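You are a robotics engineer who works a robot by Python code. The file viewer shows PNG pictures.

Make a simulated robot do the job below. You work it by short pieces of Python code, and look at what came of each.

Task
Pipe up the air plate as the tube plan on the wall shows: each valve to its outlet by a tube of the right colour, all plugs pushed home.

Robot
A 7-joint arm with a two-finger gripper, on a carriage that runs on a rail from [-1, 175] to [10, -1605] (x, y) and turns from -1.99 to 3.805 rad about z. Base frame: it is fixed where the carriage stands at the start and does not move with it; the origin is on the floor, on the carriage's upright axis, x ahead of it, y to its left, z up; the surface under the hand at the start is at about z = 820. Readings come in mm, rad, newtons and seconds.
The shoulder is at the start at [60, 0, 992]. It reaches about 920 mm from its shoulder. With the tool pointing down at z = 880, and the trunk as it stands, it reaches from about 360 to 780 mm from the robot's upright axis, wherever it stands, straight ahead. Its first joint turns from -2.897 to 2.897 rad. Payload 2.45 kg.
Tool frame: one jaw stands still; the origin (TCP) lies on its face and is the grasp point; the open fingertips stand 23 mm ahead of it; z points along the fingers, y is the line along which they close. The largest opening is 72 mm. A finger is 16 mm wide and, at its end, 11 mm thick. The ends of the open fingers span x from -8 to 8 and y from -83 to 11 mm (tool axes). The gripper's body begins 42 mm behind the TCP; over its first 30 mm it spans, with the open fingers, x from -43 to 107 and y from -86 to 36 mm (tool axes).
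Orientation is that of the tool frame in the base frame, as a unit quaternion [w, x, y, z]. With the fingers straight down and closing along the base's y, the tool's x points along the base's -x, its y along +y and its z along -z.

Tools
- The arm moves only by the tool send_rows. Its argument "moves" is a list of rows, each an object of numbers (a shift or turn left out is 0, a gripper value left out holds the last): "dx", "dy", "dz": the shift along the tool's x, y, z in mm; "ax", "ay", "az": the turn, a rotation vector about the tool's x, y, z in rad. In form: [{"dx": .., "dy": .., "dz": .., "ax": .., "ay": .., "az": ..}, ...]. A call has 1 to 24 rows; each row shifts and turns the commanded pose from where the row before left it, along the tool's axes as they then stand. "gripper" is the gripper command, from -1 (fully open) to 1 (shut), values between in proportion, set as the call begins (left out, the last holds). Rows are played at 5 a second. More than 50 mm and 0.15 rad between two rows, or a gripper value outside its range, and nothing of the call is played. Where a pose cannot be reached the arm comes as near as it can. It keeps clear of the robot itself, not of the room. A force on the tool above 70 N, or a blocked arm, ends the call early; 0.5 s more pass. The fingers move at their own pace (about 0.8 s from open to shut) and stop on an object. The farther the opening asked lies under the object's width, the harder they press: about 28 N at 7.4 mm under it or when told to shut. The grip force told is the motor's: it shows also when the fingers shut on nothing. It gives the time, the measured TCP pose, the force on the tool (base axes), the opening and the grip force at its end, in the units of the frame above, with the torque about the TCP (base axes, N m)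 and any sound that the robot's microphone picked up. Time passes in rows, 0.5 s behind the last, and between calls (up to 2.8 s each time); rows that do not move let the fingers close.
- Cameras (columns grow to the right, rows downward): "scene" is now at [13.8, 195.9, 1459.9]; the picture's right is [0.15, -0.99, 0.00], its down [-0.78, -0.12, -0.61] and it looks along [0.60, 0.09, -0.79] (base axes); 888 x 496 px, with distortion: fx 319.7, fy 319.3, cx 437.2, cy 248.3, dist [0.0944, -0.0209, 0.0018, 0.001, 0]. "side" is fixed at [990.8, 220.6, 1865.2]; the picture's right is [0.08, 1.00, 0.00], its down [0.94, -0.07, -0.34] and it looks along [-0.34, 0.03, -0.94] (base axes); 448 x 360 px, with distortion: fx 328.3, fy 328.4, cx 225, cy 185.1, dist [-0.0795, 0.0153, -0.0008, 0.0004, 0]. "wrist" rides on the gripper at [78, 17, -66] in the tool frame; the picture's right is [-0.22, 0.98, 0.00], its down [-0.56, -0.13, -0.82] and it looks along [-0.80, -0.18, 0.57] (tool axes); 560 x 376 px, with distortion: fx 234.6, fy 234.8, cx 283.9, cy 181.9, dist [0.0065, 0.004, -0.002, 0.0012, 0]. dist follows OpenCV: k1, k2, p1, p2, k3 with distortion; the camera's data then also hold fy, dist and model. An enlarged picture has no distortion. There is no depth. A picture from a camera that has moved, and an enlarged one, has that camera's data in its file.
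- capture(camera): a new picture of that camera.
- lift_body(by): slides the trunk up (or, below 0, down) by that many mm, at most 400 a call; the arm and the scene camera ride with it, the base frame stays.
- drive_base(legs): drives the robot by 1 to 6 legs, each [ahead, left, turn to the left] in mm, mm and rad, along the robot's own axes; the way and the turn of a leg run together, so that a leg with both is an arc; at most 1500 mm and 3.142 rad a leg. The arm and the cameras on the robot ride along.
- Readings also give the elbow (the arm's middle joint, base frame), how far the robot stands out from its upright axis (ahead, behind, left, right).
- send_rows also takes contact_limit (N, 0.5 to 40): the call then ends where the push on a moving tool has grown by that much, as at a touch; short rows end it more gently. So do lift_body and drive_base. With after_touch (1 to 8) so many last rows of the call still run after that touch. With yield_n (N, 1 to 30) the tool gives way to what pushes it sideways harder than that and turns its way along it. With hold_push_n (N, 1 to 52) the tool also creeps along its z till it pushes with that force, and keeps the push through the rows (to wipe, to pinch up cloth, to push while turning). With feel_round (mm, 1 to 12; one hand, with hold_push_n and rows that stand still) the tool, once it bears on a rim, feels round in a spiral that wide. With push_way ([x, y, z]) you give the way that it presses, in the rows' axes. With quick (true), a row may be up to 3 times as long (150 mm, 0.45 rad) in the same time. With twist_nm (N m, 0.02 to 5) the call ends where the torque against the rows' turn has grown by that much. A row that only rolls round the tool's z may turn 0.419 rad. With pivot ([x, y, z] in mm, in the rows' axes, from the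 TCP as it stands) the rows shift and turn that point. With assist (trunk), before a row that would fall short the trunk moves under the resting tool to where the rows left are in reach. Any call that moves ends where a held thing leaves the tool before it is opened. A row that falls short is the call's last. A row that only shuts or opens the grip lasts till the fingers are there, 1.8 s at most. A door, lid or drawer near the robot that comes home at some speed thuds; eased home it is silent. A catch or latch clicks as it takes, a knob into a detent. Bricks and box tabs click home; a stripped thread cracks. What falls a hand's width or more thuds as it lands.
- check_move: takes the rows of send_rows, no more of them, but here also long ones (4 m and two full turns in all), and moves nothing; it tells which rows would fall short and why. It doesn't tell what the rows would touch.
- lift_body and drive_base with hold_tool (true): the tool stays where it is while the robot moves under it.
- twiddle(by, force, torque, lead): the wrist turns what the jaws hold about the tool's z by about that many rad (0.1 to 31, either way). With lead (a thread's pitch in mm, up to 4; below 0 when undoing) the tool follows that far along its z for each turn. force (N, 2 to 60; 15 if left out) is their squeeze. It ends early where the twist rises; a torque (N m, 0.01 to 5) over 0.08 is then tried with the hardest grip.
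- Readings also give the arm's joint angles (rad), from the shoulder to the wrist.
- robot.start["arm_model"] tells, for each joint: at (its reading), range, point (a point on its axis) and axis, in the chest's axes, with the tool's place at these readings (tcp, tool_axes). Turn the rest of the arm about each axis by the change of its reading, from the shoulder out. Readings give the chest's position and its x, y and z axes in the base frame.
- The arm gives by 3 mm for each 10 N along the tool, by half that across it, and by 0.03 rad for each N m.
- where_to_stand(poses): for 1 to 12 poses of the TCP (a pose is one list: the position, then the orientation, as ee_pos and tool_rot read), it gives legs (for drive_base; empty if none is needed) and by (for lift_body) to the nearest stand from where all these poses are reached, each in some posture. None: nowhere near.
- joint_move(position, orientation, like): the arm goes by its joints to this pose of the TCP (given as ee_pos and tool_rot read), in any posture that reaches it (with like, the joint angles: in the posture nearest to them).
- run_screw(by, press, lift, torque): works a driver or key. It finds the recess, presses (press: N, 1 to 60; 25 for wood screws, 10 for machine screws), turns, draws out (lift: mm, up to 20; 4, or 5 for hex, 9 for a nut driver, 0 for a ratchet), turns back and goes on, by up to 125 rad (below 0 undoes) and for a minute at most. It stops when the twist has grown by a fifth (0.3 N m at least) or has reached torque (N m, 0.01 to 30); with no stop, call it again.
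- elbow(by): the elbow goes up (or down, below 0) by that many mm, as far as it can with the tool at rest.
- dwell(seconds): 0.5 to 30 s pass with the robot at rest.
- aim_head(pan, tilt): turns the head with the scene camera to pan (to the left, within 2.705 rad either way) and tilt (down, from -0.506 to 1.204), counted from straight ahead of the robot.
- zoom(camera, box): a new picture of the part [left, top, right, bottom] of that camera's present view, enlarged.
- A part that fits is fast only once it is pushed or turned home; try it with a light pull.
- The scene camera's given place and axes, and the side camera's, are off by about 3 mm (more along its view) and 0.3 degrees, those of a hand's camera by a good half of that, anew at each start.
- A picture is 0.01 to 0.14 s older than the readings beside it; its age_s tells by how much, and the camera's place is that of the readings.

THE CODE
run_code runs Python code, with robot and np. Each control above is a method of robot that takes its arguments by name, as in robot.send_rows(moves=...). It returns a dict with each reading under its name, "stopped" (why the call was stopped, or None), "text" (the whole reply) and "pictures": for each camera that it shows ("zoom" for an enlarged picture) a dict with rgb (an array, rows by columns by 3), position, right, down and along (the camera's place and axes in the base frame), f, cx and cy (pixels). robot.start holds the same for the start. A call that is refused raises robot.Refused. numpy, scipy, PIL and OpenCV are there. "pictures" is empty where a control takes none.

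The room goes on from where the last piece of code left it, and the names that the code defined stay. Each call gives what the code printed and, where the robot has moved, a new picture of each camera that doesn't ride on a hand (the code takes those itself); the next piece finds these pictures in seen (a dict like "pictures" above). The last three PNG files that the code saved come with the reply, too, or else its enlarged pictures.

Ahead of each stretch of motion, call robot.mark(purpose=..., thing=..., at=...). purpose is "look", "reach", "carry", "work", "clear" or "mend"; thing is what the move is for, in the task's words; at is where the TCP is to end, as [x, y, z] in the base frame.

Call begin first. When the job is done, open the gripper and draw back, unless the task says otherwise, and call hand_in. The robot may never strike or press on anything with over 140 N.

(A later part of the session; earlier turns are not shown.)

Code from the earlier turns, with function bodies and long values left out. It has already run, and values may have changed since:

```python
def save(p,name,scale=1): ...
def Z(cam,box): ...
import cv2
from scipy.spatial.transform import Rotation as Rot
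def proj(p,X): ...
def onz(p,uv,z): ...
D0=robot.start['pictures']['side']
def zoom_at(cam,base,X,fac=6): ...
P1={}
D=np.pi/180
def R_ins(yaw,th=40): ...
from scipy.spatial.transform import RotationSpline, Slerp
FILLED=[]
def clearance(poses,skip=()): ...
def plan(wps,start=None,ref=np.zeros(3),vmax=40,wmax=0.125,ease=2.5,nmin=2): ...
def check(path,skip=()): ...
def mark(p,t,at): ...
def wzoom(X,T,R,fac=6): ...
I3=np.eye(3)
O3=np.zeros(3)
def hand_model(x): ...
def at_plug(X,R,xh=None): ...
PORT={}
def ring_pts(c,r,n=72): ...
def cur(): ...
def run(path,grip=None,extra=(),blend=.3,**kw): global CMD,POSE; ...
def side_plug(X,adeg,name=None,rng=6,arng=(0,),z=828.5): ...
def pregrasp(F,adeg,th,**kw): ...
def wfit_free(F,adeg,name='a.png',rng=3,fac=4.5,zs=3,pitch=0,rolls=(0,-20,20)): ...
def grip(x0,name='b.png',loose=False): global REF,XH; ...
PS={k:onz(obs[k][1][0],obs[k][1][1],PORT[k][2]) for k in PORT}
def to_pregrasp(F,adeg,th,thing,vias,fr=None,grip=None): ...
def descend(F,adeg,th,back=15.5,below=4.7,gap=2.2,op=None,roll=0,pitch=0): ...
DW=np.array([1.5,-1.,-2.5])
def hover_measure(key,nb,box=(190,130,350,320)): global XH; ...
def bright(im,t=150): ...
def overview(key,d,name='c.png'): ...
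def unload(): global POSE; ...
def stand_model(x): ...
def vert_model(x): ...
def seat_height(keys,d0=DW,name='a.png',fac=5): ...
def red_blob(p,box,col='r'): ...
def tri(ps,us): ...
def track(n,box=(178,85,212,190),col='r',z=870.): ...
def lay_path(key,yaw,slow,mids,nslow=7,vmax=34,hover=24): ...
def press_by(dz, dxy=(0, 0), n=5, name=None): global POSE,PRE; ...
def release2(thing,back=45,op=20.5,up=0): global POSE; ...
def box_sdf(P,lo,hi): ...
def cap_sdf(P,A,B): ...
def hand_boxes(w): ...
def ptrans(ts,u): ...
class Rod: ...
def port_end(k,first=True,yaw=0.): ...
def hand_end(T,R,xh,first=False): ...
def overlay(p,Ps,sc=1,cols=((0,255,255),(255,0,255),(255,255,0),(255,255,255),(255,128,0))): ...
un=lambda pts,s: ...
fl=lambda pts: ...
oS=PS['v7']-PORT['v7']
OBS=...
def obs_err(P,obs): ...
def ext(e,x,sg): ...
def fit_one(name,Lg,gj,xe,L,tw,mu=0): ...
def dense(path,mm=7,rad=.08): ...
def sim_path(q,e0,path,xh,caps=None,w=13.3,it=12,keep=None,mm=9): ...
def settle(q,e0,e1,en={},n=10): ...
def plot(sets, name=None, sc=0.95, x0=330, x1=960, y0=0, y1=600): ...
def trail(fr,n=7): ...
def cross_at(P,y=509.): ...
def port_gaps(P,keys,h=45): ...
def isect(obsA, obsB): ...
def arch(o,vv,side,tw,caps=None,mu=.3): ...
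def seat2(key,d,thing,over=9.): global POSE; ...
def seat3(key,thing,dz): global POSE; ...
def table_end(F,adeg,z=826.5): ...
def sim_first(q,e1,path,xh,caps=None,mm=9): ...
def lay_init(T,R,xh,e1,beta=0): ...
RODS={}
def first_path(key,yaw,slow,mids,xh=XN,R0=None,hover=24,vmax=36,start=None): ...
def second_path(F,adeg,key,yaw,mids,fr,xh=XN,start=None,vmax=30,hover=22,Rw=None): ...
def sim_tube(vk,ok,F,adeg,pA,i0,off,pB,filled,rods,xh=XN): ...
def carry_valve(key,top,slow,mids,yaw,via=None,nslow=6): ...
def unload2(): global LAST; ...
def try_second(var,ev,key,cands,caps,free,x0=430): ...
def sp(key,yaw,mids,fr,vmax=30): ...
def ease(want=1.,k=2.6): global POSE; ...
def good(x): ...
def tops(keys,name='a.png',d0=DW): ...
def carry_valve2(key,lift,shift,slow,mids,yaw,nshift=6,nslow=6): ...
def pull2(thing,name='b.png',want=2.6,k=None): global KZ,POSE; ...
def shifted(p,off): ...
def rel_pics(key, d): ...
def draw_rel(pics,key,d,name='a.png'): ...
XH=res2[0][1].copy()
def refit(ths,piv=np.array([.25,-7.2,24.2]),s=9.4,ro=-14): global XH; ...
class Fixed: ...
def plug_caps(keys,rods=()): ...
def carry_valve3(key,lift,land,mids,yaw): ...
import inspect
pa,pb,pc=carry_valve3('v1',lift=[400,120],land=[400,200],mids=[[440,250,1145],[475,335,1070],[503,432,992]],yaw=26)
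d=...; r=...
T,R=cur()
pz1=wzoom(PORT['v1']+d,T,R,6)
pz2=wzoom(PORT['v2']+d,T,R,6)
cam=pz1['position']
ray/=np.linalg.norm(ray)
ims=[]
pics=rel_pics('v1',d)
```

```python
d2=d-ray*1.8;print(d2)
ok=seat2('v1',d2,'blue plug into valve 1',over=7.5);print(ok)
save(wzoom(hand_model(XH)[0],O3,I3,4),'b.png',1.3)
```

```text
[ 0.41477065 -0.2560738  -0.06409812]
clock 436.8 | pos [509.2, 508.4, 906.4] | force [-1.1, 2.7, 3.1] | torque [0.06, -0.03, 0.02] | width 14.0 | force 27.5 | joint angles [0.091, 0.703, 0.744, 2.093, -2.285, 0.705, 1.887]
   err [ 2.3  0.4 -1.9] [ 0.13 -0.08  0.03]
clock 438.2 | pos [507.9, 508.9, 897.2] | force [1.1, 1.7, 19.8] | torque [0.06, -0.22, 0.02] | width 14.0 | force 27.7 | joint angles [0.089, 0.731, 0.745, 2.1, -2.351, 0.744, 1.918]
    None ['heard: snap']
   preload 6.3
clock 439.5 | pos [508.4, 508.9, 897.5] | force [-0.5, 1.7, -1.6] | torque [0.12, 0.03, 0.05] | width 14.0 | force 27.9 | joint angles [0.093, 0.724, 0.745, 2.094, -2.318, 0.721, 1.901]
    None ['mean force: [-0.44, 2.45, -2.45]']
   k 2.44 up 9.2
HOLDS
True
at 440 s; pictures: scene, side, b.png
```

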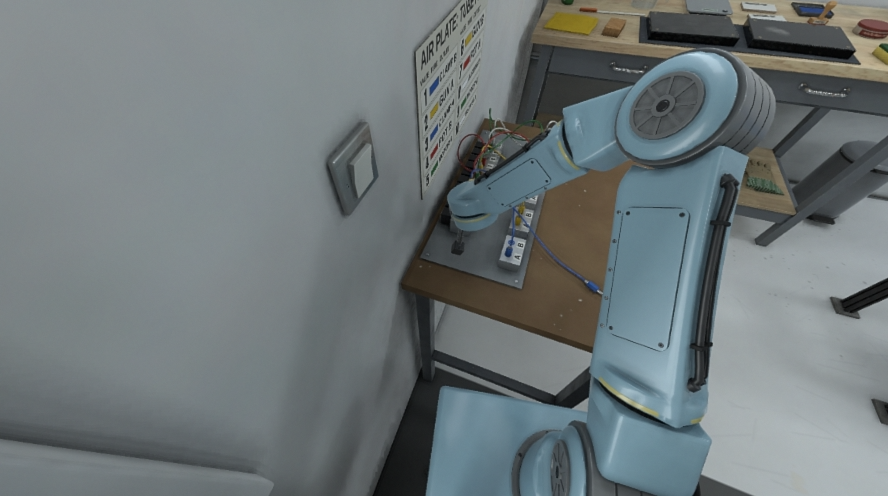

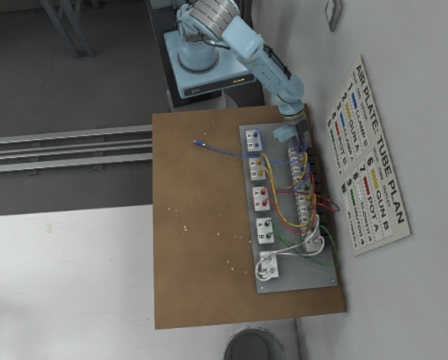

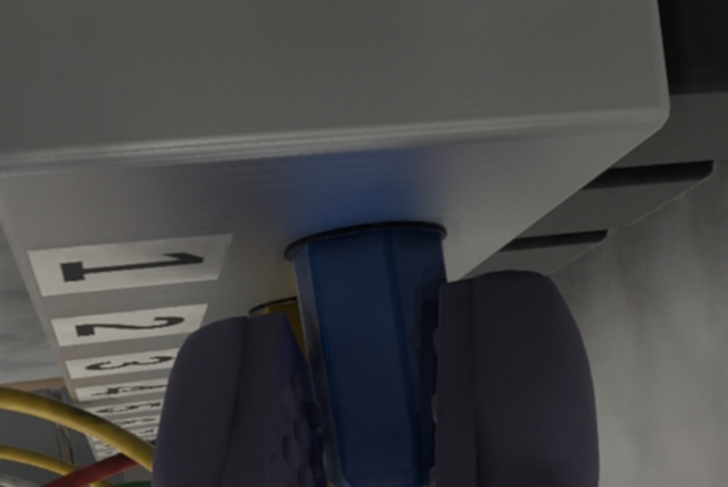

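```python
r=release2('blue plug in valve 1',back=45,up=0)
tops(['v1','v2'],'a.png',d0=d2+[0,0,-.5])
pz=Z('side',[170,95,350,240]);save(pz,'c.png',2.2)
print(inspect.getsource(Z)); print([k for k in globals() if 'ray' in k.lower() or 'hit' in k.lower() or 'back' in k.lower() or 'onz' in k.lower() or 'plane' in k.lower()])
```

```text
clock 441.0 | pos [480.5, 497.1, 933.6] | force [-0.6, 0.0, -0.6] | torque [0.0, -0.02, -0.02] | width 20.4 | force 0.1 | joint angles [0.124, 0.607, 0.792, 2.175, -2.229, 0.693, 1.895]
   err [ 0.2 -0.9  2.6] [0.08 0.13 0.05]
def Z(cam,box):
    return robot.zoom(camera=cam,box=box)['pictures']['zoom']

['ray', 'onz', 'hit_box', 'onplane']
at 441 s; pictures: scene, side, a.png, c.png
```

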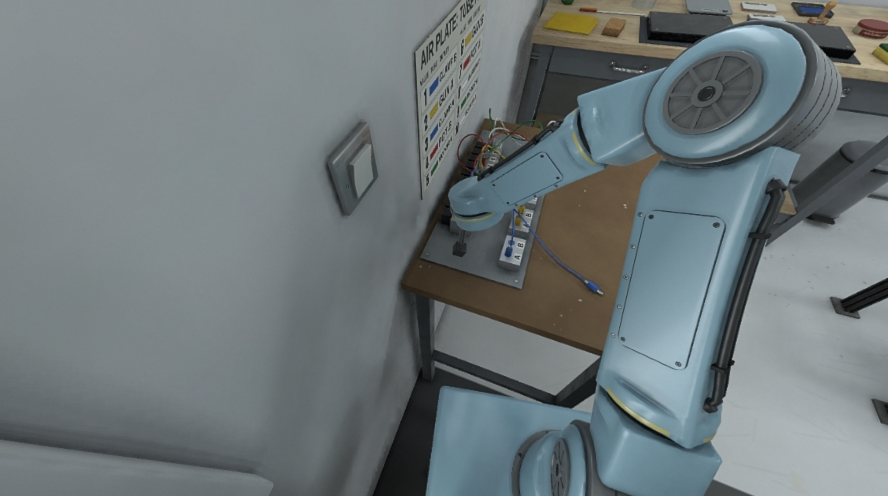

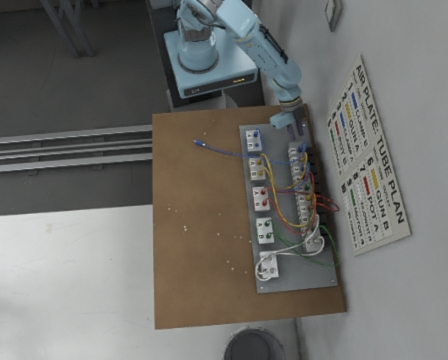

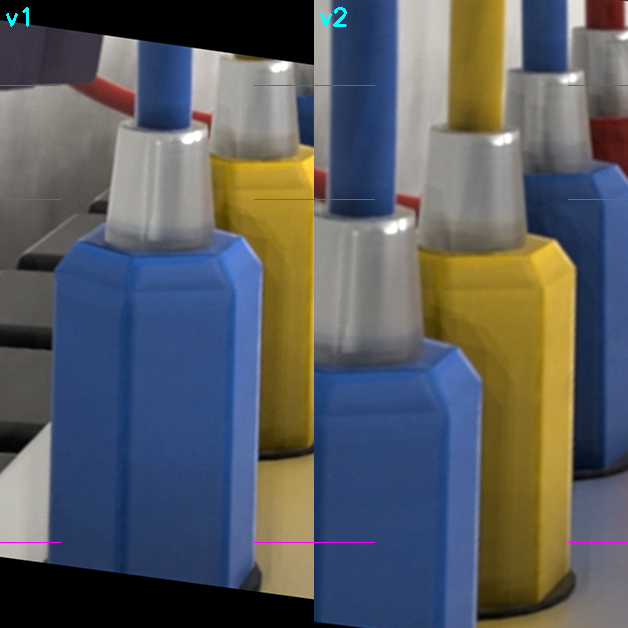

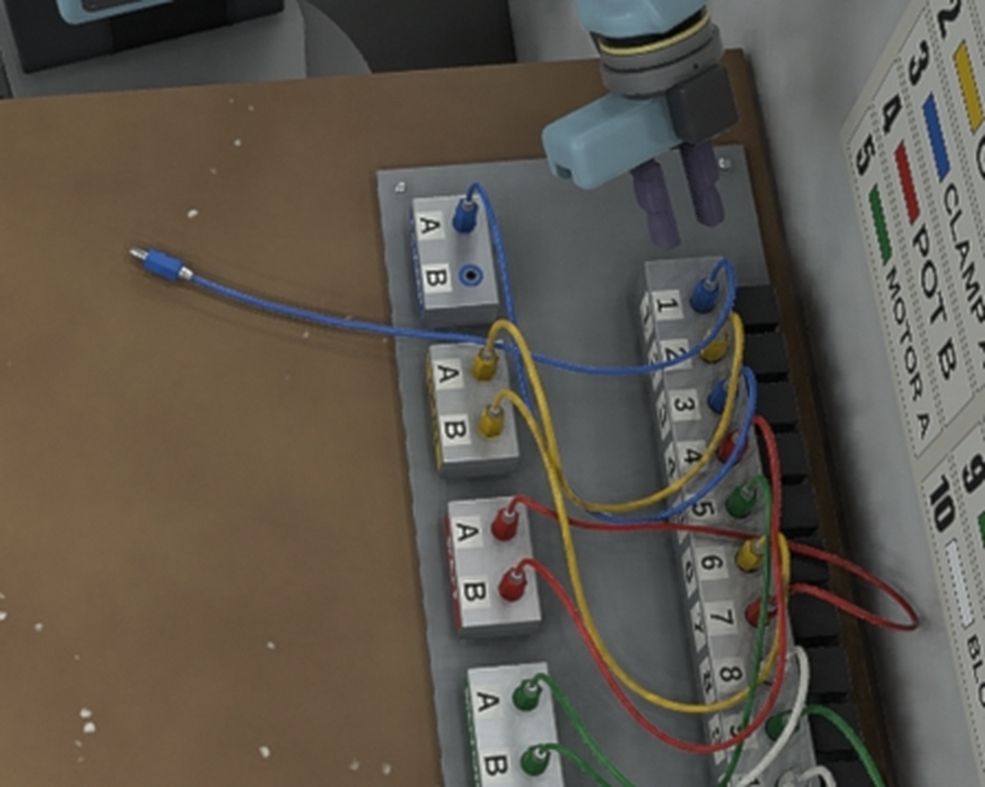

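```python
ps=zoom_at('side',D0,np.array([440,170,828.5]))
save(ps,'a.png',2)
print(ps['rgb'].shape)
```

```text
(358, 448, 3)
at 441 s; pictures: a.png
```

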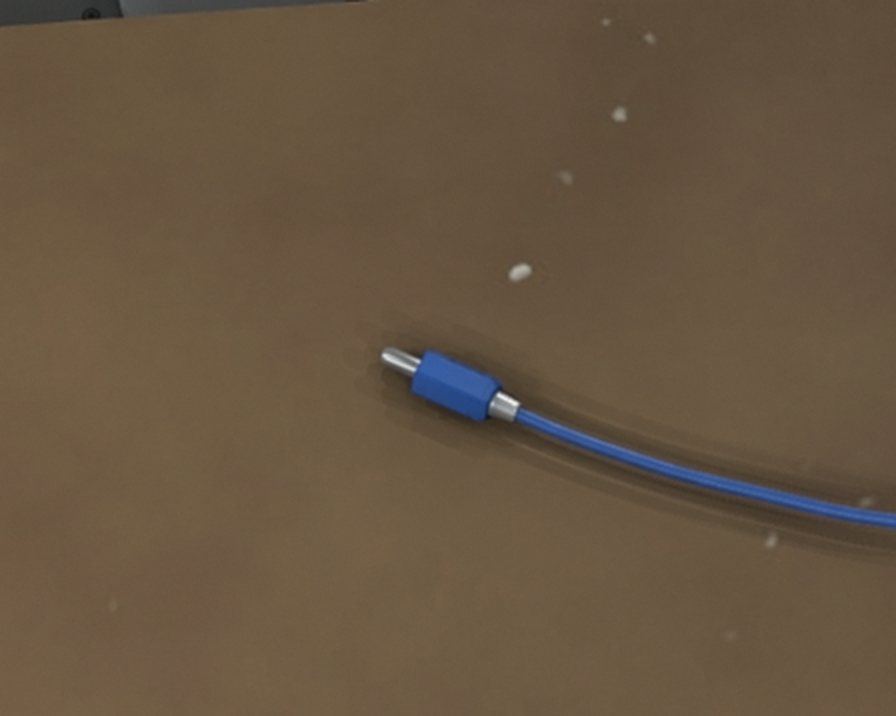

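```python
import linecache,re
src=None
for k,v_ in linecache.cache.items():
    if len(v_)==4 and any(l_.startswith('def ray(') for l_ in v_[2]):
        L_=v_[2];i=[j for j,l_ in enumerate(L_) if l_.startswith('def ray(')][0];j=i+1
        while j<len(L_) and (L_[j].startswith(' ') or not L_[j].strip()): j+=1
        src=''.join(L_[i:j]);print(k);print(src)
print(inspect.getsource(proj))
if src: exec(src)
print(ray)
```

```text
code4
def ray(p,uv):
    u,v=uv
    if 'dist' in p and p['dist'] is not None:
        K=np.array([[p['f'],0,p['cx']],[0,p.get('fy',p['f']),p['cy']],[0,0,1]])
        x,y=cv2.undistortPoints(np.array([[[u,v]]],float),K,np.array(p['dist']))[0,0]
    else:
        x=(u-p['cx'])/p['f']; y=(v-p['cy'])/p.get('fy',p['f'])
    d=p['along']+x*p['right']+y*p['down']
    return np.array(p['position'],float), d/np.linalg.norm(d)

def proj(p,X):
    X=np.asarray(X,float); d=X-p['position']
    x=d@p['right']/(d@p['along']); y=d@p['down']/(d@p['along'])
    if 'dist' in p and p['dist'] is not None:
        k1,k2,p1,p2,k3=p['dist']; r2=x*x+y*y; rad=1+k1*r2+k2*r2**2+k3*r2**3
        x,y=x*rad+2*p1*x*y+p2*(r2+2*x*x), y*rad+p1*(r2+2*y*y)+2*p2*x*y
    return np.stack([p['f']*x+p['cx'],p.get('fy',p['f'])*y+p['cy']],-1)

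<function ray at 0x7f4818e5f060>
at 441 s; pictures: none, as the robot has not moved
```

```python
A=onz(ps,(419/2,370/2),828.5);B=onz(ps,(516/2,411/2),828.5);ad=np.degrees(np.arctan2(*(A-B)[[1,0]]))%360;print(A,ad)
Fl,al=side_plug(A,ad,'a.png',rng=3,arng=(-4,0,4))
print(Fl,al)
Tp,Rg,Tg=pregrasp(Fl,al,43,back=15.5,below=4.7);print(Tp,Tg)
print('grasp',clearance([(Tg,Rg)]))
T,R=cur();Rm=Slerp([0,1],Rot.from_matrix(np.array([R,Rg])))
for vias in ([[[452,440,1000],[452,265,955]]]):
    path=plan([(np.array(v,float),Rm(f).as_matrix()) for v,f in zip(vias,[.2,.8])]+[(Tp,Rg)],ref=np.array([0,-7,20.]),ease=2);path.append(path[-1])
    check(path)
for yaw in (66,72,78,85,90):
    print(yaw,clearance([at_plug(PORT['bB']+DW+[0,0,-1],R_ins(yaw,42.4))]))
```

```text
[442.4867693 160.5293301 828.5      ] 240.6548762011224
  side plug [442.6 161.4 828.5] 240.0 (0.138, 112)
[443.48080364 161.36465766 826.49968003] 240.0002128652179
[456.85918632 203.13701469 869.33647192] [448.8592378  189.28057851 843.33647192]
grasp {'fing': (1.8, 'table'), 'fing_p': (134.6, 'bA'), 'body': (21.2, 'table'), 'body_p': (43.1, 'yA'), 'cam': (121.4, 'table'), 'cam_p': (159.6, 'bA')}
rows 17 clear {'fing': (27.8, 'table'), 'fing_p': (20.3, 'v1'), 'body': (47.2, 'table'), 'body_p': (50.1, 'yA'), 'cam': (84.9, 'plate'), 'cam_p': (106.0, 'bA')} | every row is in reach
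66 {'fing': (1.7, 'bblk'), 'fing_p': (10.8, 'bA'), 'body': (43.3, 'bblk'), 'body_p': (24.1, 'bA'), 'cam': (39.9, 'table'), 'cam_p': (90.6, 'bA')}
72 {'fing': (1.7, 'bblk'), 'fing_p': (12.3, 'bA'), 'body': (44.3, 'bblk'), 'body_p': (26.9, 'bA'), 'cam': (39.9, 'table'), 'cam_p': (94.5, 'bA')}
78 {'fing': (1.7, 'bblk'), 'fing_p': (13.3, 'bA'), 'body': (45.9, 'bblk'), 'body_p': (29.5, 'bA'), 'cam': (39.9, 'table'), 'cam_p': (98.5, 'bA')}
85 {'fing': (1.7, 'bblk'), 'fing_p': (13.9, 'bA'), 'body': (48.0, 'bblk'), 'body_p': (32.9, 'bA'), 'cam': (39.9, 'table'), 'cam_p': (103.3, 'bA')}
90 {'fing': (1.7, 'bblk'), 'fing_p': (14.0, 'bA'), 'body': (49.6, 'bblk'), 'body_p': (35.5, 'bA'), 'cam': (39.9, 'table'), 'cam_p': (106.7, 'bA')}
at 441 s; pictures: scene, side, a.png
```

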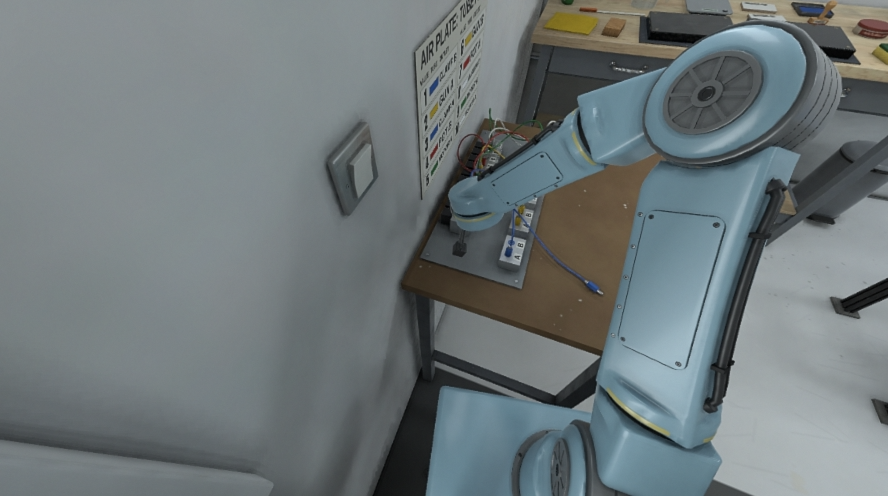

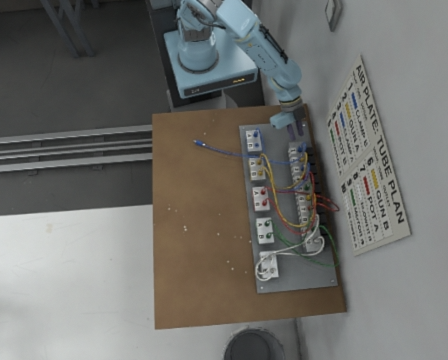

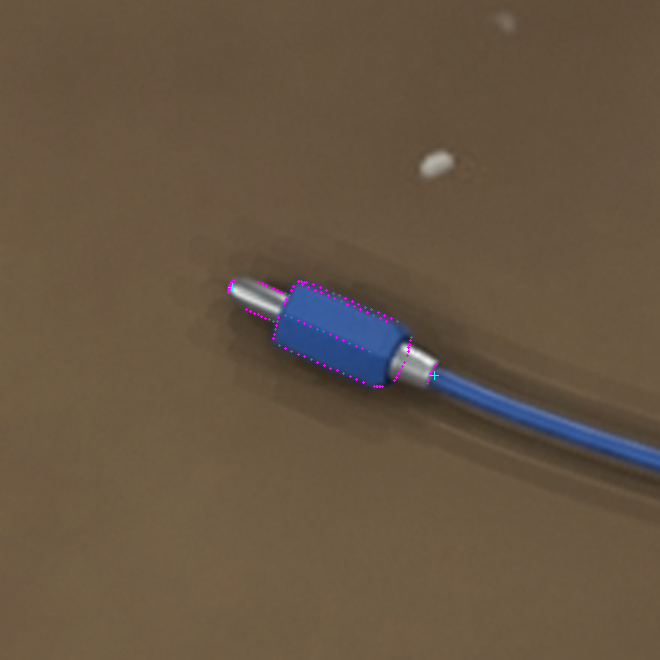

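```python
r=to_pregrasp(Fl,al,43,'loose plug of the blue tube',[[456,440,1003],[452,270,960]],fr=[.2,.8])
xl=wfit_free(Fl,al,zs=1.5,rng=4,rolls=(0,-15,15,30))
```

```text
rows 17 clear {'fing': (27.8, 'table'), 'fing_p': (20.3, 'v1'), 'body': (47.2, 'table'), 'body_p': (50.1, 'yA'), 'cam': (84.9, 'plate'), 'cam_p': (105.8, 'bA')} | every row is in reach
clock 444.7 | pos [455.9, 201.5, 870.4] | force [0.4, 0.3, 0.0] | torque [0.0, 0.0, -0.01] | width 20.4 | force 0.1 | joint angles [0.379, 0.843, 0.63, 1.934, -1.415, 1.761, -0.578]
   err [-1.  -1.6  1.1] [-0.1  -0.15  0.42]
  wrist plug [444.3 163.5 824.9] [239.7   0.5   4.1] (0.013, 86)
  wrist plug [444.3 163.5 824.8] [239.7   0.5   4.1] (0.016, 86)
  wrist plug [444.3 163.5 824.8] [239.7   0.6   4.1] (0.013, 86)
  wrist plug [444.3 163.5 824.9] [239.7   0.6   4.2] (0.013, 86)
at 445 s; pictures: scene, side, a.png
```

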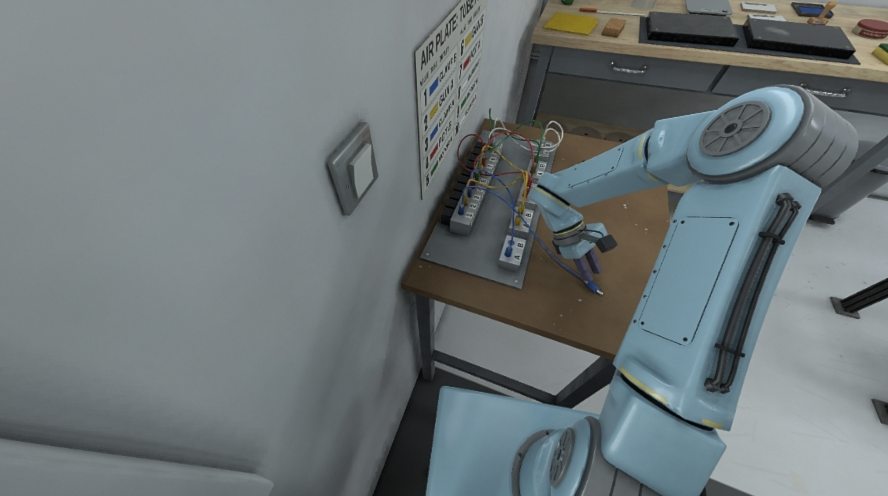

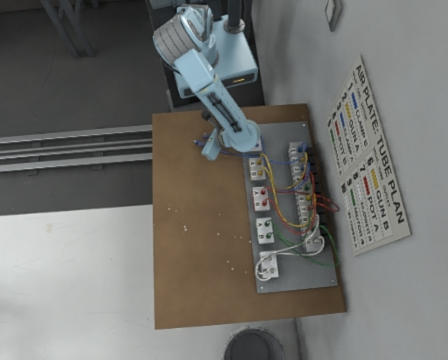

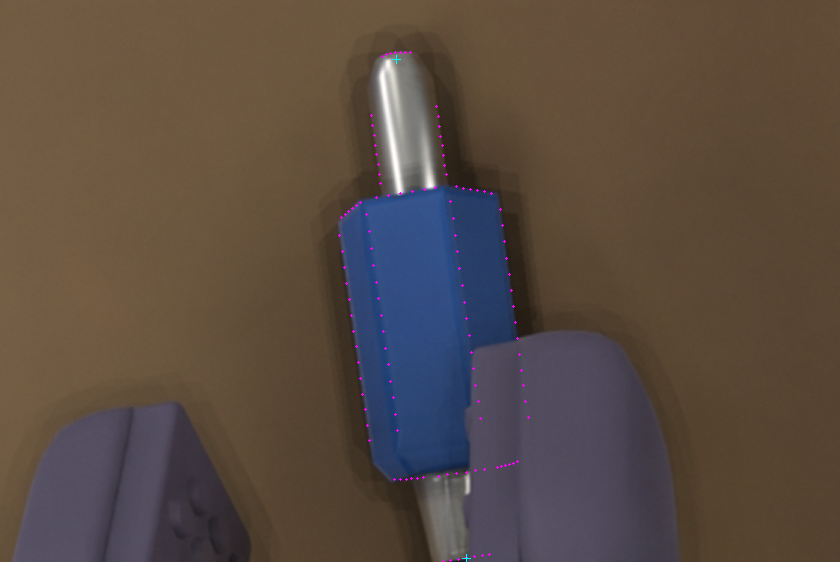

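```python
x=descend(np.r_[xl[:2],826.0],xl[3]/D,42,back=16.4,below=5.4,gap=2.0)
print(good(x))
if good(x): grip(x)
```

```text
clock 446.7 | pos [450.8, 191.7, 842.0] | force [-0.4, 0.6, 0.5] | torque [-0.03, 0.0, -0.01] | width 20.4 | force 0.1 | joint angles [0.393, 0.908, 0.621, 1.948, -1.445, 1.737, -0.515]
   err [ 0.5 -0.9  0.1] [ 0.05 -0.03 -0.37]
  between back 17.26 below 5.68 y -9.02 th 41.98 side -0.22 roll 4.1 (0.029, 86)
True
clock 447.5 | pos [450.8, 191.7, 841.9] | force [-0.3, 0.3, 0.6] | torque [0.03, -0.01, 0.0] | width 13.4 | force 28.0 | joint angles [0.393, 0.908, 0.621, 1.946, -1.443, 1.737, -0.515]
    None ['mean force: [-0.03, 0.03, 0.28]']
  gripped back 17.30 below 5.95 y -7.30 th 41.95 side -0.43 roll 2.1 (0.021, 72)
  gripped back 17.28 below 5.97 y -7.32 th 41.92 side -0.30 roll 2.8 (0.032, 74)
  gripped back 17.36 below 6.00 y -7.07 th 41.94 side -1.06 roll 17.3 (0.048, 56)
  gripped back 17.23 below 5.97 y -7.51 th 41.85 side 0.16 roll -24.9 (0.031, 41)
at 448 s; pictures: scene, side, a.png, b.png
```

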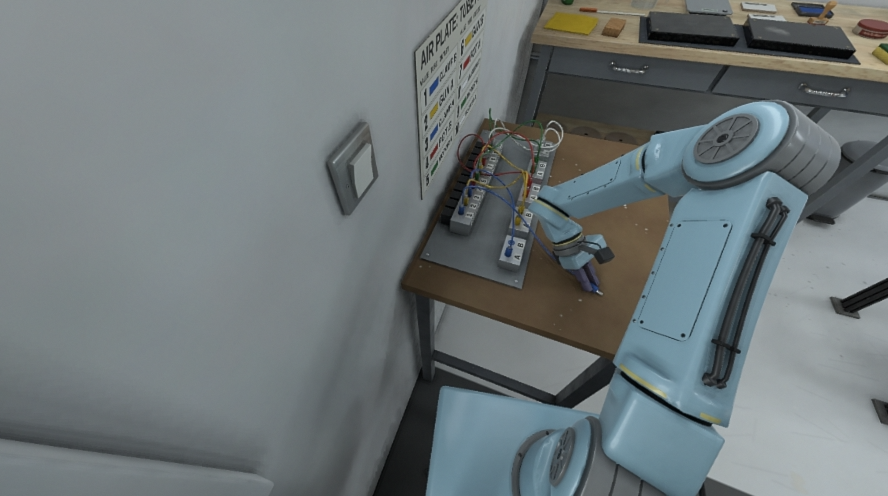

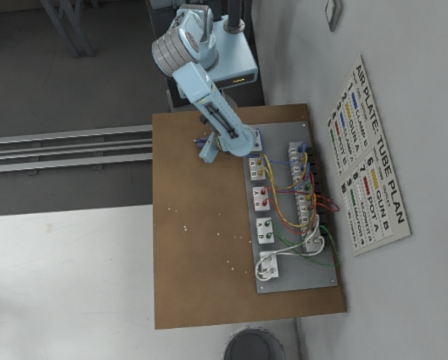

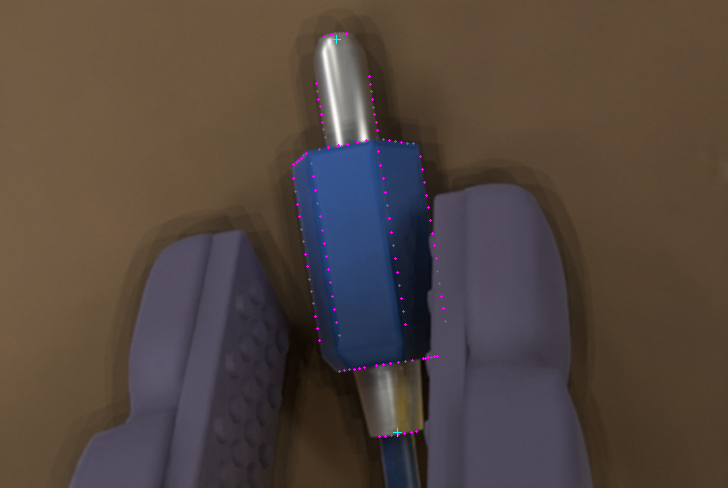

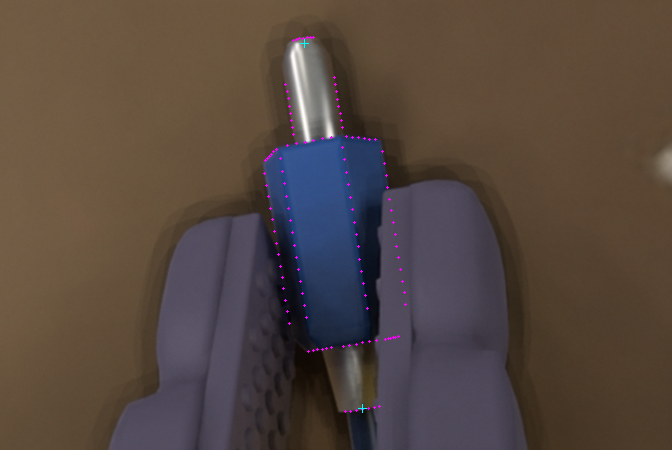

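```python
for k,v_ in linecache.cache.items():
    if len(v_)==4 and any(l_.startswith('class Rod') for l_ in v_[2]):
        L_=v_[2];i=[j for j,l_ in enumerate(L_) if l_.startswith('class Rod')][0];j=i+1
        while j<len(L_) and (L_[j].startswith(' ') or not L_[j].strip()): j+=1
        last=(k,''.join(L_[i:j]))
print(last[0]);print(last[1])
ks=[k for k,v_ in linecache.cache.items() if len(v_)==4 and k.startswith('code') and any('try_second(' in l_ or 'Rod(' in l_ for l_ in v_[2])];print(ks)
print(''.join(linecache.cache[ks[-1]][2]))
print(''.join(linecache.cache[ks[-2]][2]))
```

```text
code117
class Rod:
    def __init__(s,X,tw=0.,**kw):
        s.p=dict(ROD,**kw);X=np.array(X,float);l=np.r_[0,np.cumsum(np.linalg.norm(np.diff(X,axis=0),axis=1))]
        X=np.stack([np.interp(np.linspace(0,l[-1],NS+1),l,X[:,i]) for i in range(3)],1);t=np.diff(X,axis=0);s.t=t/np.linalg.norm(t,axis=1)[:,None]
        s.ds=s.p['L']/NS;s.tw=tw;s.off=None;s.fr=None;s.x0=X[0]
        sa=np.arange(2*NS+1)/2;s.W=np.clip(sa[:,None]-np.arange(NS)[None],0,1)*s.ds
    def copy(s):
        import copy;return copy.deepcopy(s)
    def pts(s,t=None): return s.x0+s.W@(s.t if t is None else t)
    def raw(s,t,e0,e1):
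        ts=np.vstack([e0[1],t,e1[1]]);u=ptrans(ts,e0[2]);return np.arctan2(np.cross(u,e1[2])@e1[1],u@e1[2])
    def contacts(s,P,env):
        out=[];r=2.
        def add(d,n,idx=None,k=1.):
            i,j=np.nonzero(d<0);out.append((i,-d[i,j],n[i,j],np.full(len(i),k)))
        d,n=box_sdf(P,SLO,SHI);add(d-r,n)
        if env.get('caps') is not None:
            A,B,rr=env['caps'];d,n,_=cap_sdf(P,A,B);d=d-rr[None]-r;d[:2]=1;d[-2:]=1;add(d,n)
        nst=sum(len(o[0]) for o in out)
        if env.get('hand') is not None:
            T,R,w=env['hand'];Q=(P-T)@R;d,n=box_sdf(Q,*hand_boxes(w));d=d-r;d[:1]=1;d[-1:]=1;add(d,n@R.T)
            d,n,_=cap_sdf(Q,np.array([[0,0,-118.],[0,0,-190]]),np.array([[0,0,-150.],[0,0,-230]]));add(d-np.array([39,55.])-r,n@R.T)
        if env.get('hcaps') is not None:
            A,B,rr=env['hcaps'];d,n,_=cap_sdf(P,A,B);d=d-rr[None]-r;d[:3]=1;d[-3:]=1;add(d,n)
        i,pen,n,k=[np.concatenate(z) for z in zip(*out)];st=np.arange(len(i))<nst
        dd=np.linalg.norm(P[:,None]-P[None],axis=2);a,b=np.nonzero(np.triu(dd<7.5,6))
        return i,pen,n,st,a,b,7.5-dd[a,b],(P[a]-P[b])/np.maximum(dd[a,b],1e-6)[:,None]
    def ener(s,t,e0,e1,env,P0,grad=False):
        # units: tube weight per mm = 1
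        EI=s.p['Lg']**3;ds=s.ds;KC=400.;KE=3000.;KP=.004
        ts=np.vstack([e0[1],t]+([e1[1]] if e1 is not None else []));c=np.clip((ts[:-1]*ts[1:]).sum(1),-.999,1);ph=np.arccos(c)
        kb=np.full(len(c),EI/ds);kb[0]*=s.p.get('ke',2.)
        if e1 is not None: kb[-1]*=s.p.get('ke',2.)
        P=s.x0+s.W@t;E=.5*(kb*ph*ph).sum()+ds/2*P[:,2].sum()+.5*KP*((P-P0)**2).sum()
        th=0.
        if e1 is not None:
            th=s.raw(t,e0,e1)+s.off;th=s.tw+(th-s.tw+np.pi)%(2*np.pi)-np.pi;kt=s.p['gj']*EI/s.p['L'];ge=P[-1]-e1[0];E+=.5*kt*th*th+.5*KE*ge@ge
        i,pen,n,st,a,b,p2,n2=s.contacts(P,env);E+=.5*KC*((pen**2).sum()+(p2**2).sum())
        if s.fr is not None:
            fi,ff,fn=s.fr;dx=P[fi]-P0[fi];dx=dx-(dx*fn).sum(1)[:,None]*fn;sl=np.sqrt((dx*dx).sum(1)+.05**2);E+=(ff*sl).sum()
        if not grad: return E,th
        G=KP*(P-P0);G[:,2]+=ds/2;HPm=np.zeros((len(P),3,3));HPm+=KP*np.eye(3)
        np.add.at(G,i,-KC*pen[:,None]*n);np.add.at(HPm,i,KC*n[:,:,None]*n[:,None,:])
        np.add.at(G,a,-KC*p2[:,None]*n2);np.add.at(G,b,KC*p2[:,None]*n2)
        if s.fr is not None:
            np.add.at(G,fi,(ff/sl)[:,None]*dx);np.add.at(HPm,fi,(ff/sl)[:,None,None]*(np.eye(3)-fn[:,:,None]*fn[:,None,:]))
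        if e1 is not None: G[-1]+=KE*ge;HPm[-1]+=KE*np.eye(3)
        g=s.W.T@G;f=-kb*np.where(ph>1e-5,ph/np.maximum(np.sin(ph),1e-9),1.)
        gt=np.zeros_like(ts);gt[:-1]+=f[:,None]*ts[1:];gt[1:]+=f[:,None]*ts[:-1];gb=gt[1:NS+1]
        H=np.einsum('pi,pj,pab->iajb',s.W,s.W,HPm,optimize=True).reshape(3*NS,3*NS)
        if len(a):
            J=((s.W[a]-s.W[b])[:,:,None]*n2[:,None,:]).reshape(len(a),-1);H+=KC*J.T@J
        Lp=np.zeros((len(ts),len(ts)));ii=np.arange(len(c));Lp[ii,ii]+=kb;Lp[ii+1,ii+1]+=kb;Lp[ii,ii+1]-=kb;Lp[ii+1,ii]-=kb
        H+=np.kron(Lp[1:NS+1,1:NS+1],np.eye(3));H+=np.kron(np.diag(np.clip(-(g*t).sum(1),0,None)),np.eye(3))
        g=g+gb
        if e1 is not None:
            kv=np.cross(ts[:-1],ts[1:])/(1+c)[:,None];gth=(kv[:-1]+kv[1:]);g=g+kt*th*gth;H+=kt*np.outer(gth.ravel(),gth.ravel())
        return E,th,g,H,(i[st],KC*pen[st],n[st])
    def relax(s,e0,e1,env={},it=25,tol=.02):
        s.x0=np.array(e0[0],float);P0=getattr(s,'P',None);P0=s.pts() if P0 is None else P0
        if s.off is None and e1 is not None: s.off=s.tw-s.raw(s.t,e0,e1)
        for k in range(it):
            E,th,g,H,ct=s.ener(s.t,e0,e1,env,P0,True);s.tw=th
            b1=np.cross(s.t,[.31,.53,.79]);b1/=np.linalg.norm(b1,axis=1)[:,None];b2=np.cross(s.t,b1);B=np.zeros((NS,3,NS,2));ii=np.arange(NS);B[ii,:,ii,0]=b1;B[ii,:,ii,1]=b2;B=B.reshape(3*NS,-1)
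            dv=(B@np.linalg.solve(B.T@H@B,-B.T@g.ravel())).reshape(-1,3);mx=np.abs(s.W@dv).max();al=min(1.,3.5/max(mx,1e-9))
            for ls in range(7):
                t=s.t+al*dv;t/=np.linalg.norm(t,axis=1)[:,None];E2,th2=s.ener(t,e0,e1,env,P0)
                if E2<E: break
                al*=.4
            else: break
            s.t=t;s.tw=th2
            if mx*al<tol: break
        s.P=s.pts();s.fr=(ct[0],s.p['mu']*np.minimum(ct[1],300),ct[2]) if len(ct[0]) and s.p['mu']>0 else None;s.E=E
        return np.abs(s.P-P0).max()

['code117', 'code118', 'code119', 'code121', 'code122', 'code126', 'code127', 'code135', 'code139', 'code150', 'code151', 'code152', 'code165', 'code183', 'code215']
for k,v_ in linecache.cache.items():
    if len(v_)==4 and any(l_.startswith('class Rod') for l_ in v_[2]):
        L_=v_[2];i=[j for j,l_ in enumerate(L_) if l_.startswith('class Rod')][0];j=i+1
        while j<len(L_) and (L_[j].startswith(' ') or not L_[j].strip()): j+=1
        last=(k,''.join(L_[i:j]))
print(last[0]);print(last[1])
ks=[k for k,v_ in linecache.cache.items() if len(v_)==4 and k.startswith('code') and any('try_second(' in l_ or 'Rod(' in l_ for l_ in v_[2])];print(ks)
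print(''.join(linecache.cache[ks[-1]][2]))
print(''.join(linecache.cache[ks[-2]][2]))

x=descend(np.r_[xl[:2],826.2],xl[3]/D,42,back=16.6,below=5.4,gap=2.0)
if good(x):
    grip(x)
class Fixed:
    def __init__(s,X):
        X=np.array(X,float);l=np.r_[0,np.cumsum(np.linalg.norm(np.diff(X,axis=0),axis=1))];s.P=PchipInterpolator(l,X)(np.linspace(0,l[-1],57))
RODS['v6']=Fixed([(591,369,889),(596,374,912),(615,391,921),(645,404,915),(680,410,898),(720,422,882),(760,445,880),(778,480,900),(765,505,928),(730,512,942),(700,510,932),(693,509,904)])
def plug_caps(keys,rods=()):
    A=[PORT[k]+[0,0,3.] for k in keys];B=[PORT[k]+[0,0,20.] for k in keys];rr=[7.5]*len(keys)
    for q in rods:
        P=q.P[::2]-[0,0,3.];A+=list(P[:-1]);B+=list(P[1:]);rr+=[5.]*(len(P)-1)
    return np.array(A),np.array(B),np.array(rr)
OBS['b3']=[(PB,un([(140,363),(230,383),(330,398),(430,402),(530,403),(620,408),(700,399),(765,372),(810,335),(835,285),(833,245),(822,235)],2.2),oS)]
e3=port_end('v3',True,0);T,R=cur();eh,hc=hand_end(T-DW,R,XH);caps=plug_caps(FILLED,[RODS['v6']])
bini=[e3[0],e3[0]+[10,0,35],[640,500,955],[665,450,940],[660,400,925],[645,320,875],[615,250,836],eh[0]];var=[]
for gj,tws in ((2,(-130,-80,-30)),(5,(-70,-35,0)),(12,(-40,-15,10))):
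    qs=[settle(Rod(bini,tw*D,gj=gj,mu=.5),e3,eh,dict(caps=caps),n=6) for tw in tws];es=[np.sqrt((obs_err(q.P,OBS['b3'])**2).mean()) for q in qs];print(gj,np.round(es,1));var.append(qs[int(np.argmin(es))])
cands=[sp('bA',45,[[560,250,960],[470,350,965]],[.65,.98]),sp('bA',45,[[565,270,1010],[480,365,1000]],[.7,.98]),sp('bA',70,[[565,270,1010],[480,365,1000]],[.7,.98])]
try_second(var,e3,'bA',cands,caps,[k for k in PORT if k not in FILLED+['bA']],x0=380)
at 448 s; pictures: none, as the robot has not moved
```

```python
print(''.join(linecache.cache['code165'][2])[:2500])
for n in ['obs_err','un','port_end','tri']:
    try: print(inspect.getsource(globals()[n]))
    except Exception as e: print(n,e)
print(oS)
PC=Z('scene',[440,150,600,300]);save(PC,'a.png',1.7);print(PC['rgb'].shape)
PW=robot.capture(camera='wrist')['pictures']['wrist']
PB2=pz
```

```text
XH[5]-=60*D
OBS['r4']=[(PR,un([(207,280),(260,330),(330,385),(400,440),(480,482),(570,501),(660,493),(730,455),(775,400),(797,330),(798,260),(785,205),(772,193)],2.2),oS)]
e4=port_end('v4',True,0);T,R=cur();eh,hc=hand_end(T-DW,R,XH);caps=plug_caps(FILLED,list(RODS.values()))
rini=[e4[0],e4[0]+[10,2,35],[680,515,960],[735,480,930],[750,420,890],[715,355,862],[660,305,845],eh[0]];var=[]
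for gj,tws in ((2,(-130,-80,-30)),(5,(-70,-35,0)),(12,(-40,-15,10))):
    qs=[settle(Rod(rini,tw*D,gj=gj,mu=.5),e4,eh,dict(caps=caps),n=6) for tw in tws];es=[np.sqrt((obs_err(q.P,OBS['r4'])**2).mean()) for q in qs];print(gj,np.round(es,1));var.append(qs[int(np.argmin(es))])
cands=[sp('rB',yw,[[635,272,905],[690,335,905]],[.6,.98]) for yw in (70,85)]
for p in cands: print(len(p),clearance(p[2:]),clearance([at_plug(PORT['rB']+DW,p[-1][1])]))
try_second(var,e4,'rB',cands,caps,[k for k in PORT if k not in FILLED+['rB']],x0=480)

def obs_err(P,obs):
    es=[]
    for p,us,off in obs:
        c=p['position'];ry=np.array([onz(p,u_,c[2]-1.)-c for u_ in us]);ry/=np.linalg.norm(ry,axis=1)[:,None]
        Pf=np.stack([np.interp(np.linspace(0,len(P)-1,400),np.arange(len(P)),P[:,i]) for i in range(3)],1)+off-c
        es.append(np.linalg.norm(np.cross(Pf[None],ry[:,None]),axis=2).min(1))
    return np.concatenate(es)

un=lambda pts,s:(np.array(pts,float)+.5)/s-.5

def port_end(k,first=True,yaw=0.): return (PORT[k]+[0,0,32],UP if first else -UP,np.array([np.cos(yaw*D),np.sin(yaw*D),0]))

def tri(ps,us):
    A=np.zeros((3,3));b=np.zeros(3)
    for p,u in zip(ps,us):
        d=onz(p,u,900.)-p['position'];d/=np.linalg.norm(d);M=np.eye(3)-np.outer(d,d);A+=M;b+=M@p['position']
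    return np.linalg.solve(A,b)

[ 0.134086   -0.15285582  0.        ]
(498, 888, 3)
at 448 s; pictures: a.png
```

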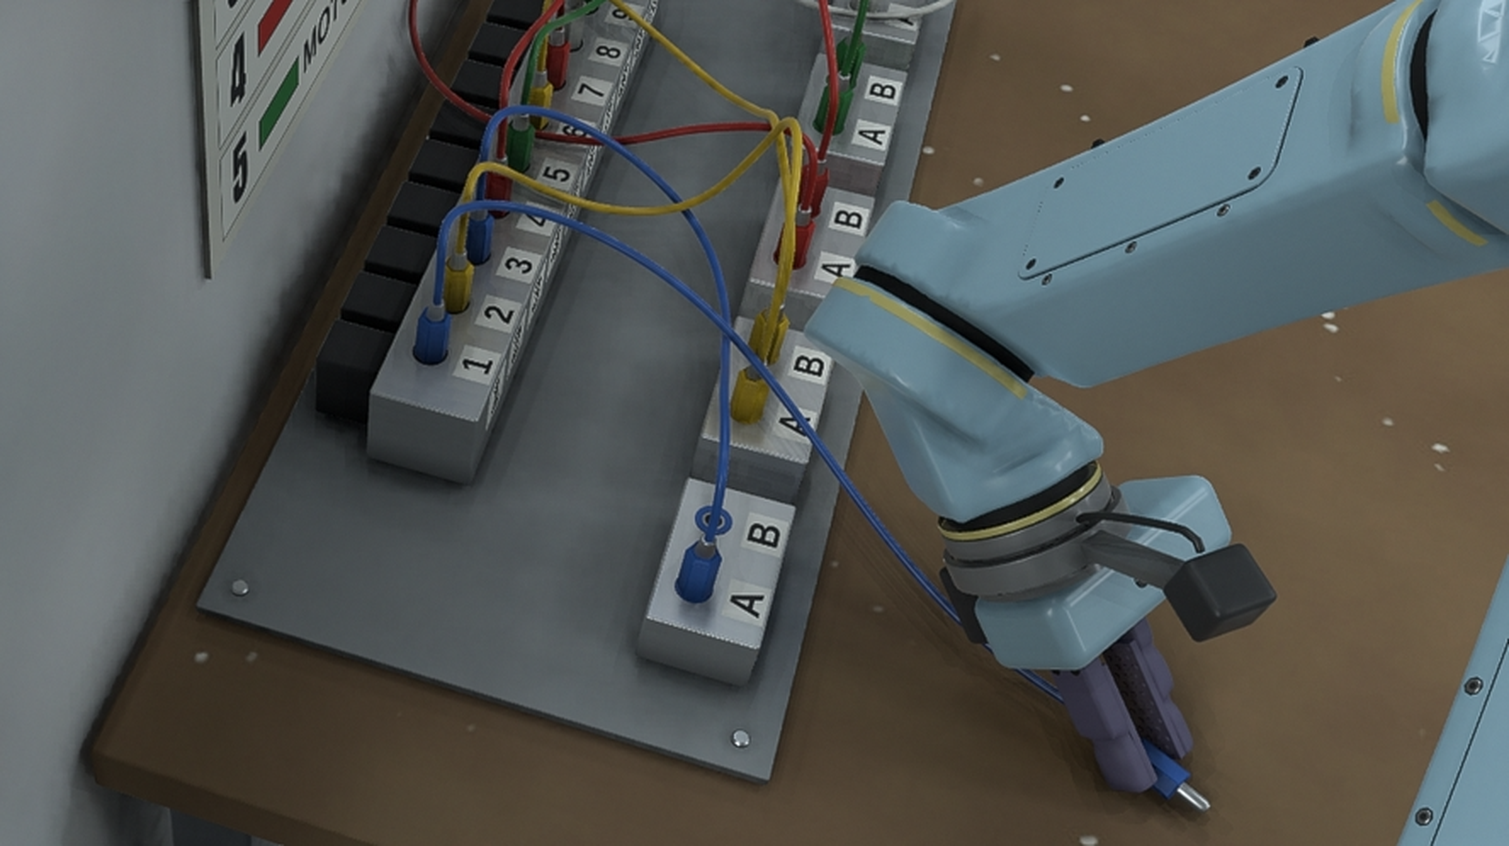

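```python
from scipy.interpolate import splprep,splev
def dcurve(p,pts,s,n=160):
    U=un(pts,s);tck,_=splprep(U.T,s=0);U=np.array(splev(np.linspace(0,1,n),tck)).T
    return np.array([ray(p,u_)[1] for u_ in U]),np.array(p['position'],float)
def stereo(sa,sb):
    A,a0=dcurve(PB2,sa,2.2);B,b0=dcurve(PC,sb,1.7);N=np.cross(A[:,None],B[None]);C=np.abs(N@(b0-a0))/np.linalg.norm(N,axis=2);n=len(A)
    S=np.full((n+1,n+1),1e9);S[0,0]=0
    for i in range(n):
        for j in range(n): S[i+1,j+1]=C[i,j]**2+min(S[i,j],S[i,j+1]+.3,S[i+1,j]+.3)
    i=j=n;out=[]
    while i>0 and j>0:
        M1=np.eye(3)-np.outer(A[i-1],A[i-1]);M2=np.eye(3)-np.outer(B[j-1],B[j-1]);out.append(np.linalg.solve(M1+M2,M1@a0+M2@b0))
        k=np.argmin([S[i-1,j-1],S[i-1,j]+.3,S[i,j-1]+.3]);i,j=(i-1,j-1) if k==0 else (i-1,j) if k==1 else (i,j-1)
    out=np.array(out[::-1]);from scipy.ndimage import gaussian_filter1d as gf;out=gf(out,4,axis=0,mode='nearest');return out[np.linspace(0,len(out)-1,16).astype(int)]
sB1=[(715,272),(724,261),(733,280),(728,315),(700,350),(650,368),(600,369),(540,355),(480,341),(420,335),(360,328),(300,316),(240,298)]
cB1=[(438,300),(443,240),(460,211),(500,204),(550,213),(600,238),(660,273),(720,324),(780,392),(840,475),(900,553),(960,623),(1020,672),(1060,698)]
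X1=stereo(sB1,cB1)
XA=stereo([(470,198),(478,184),(488,200),(500,240),(510,300),(520,360),(527,400),(545,460),(575,505),(620,521),(680,505),(730,465),(752,420),(750,375),(738,378)],[(708,540),(718,500),(724,440),(725,380),(725,320),(715,270),(690,215),(650,170),(600,135),(550,112),(510,112),(488,135),(482,200)])
XY=stereo([(488,345),(495,328),(508,324),(522,345),(537,390),(550,450),(570,495),(600,508),(650,498),(700,462),(730,410),(740,360),(738,320),(726,322)],[(762,360),(780,300),(790,240),(797,180),(797,135),(785,121),(765,140),(730,180),(680,205),(620,210),(560,195),(510,172),(480,168),(467,195),(460,250)])
for X in (X1,XA,XY): print(X.round().astype(int).tolist())
plot([(X1,'blue',2),(XA,'cyan',2),(XY,'orange',2)],'a.png',sc=1.4,x0=380,x1=760,y0=140)
```

```text
[[520, 508, 911], [532, 509, 930], [558, 505, 928], [574, 490, 921], [581, 467, 913], [579, 442, 906], [573, 419, 903], [561, 395, 898], [550, 374, 891], [538, 351, 878], [527, 328, 863], [517, 307, 850], [505, 284, 838], [494, 263, 829], [482, 238, 823], [473, 219, 822]]
[[446, 369, 893], [452, 371, 912], [470, 374, 922], [498, 379, 917], [526, 383, 904], [555, 386, 890], [583, 390, 877], [612, 397, 866], [641, 409, 864], [659, 428, 871], [665, 449, 883], [661, 472, 898], [649, 493, 914], [627, 508, 926], [599, 512, 926], [590, 510, 908]]
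[[549, 369, 894], [552, 369, 919], [561, 371, 943], [578, 375, 959], [604, 380, 964], [628, 385, 953], [649, 391, 936], [654, 402, 905], [654, 420, 880], [651, 445, 868], [642, 472, 872], [629, 491, 888], [611, 502, 907], [590, 508, 924], [566, 509, 931], [554, 508, 909]]
at 448 s; pictures: a.png
```

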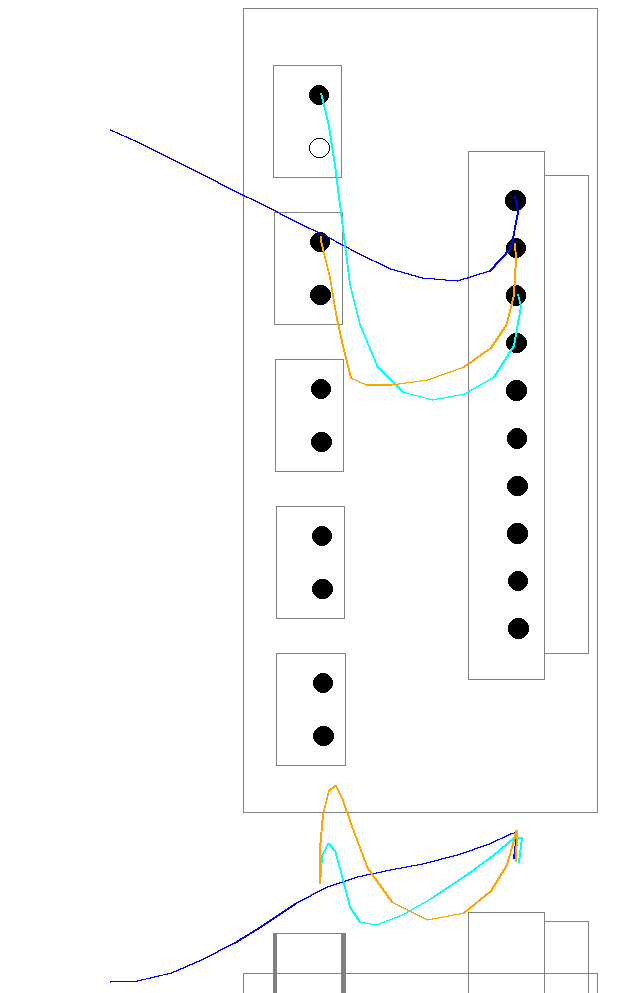

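```python
RA=Fixed(XA);RY=Fixed(XY)
OBS['b1']=[(PB2,un(sB1,2.2),oS),(PC,un(cB1,1.7),O3)]
e1_=port_end('v1',True,0);T,R=cur();eh,hc=hand_end(T-DW,R,XH);caps=plug_caps(FILLED,[RODS['v6'],RA,RY])
ini=[e1_[0]]+[x_+[0,0,4] for x_ in X1[1:-1]]+[eh[0]];var=[]
for gj,tws in ((2,(-130,-80,-30,20)),(5,(-70,-35,0,30)),(12,(-40,-15,10))):
    qs=[settle(Rod(ini,tw*D,gj=gj,mu=.5),e1_,eh,dict(caps=caps),n=6) for tw in tws];es=[np.sqrt((obs_err(q.P,OBS['b1'])**2).mean()) for q in qs];print(gj,np.round(es,1));var.append(qs[int(np.argmin(es))])
RODS={'v6':RODS['v6'],'v3':RA,'v2':RY}
cands=[sp('bB',75,[[462,245,897],[482,328,897]],[.62,.98]),sp('bB',75,[[440,235,950],[470,320,930]],[.7,.98]),sp('bB',88,[[470,245,897],[486,328,897]],[.62,.98])]
for p in cands: print(len(p),clearance(p[2:]),clearance([at_plug(PORT['bB']+DW,p[-1][1])]))
try_second(var,e1_,'bB',cands,caps,[],x0=330)
```

```text
2 [10.2 12.6 13.5 14.6]
5 [ 6.9  8.7 12.8 14.1]
12 [10.6 11.4 10.6]
18 {'fing': (22.4, 'table'), 'fing_p': (13.0, 'bA'), 'body': (47.1, 'table'), 'body_p': (46.2, 'bA'), 'cam': (65.3, 'table'), 'cam_p': (97.2, 'bA')} {'fing': (3.7, 'bblk'), 'fing_p': (12.6, 'bA'), 'body': (47.7, 'bblk'), 'body_p': (30.1, 'bA'), 'cam': (43.3, 'table'), 'cam_p': (96.7, 'bA')}
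19 {'fing': (22.4, 'table'), 'fing_p': (13.0, 'bA'), 'body': (47.5, 'table'), 'body_p': (46.2, 'bA'), 'cam': (65.3, 'table'), 'cam_p': (97.2, 'bA')} {'fing': (3.7, 'bblk'), 'fing_p': (12.6, 'bA'), 'body': (47.7, 'bblk'), 'body_p': (30.1, 'bA'), 'cam': (43.3, 'table'), 'cam_p': (96.7, 'bA')}
18 {'fing': (22.6, 'table'), 'fing_p': (14.5, 'bA'), 'body': (47.4, 'table'), 'body_p': (52.3, 'bA'), 'cam': (65.3, 'table'), 'cam_p': (106.1, 'bA')} {'fing': (3.7, 'bblk'), 'fing_p': (13.8, 'bA'), 'body': (51.4, 'bblk'), 'body_p': (36.0, 'bA'), 'cam': (43.3, 'table'), 'cam_p': (105.6, 'bA')}
[(143, {}), (-19, {}), (-15, {})]
[(-10, {}), (-19, {}), (-13, {})]
[(126, {}), (67, {}), (-20, {})]
at 448 s; pictures: a.png
```

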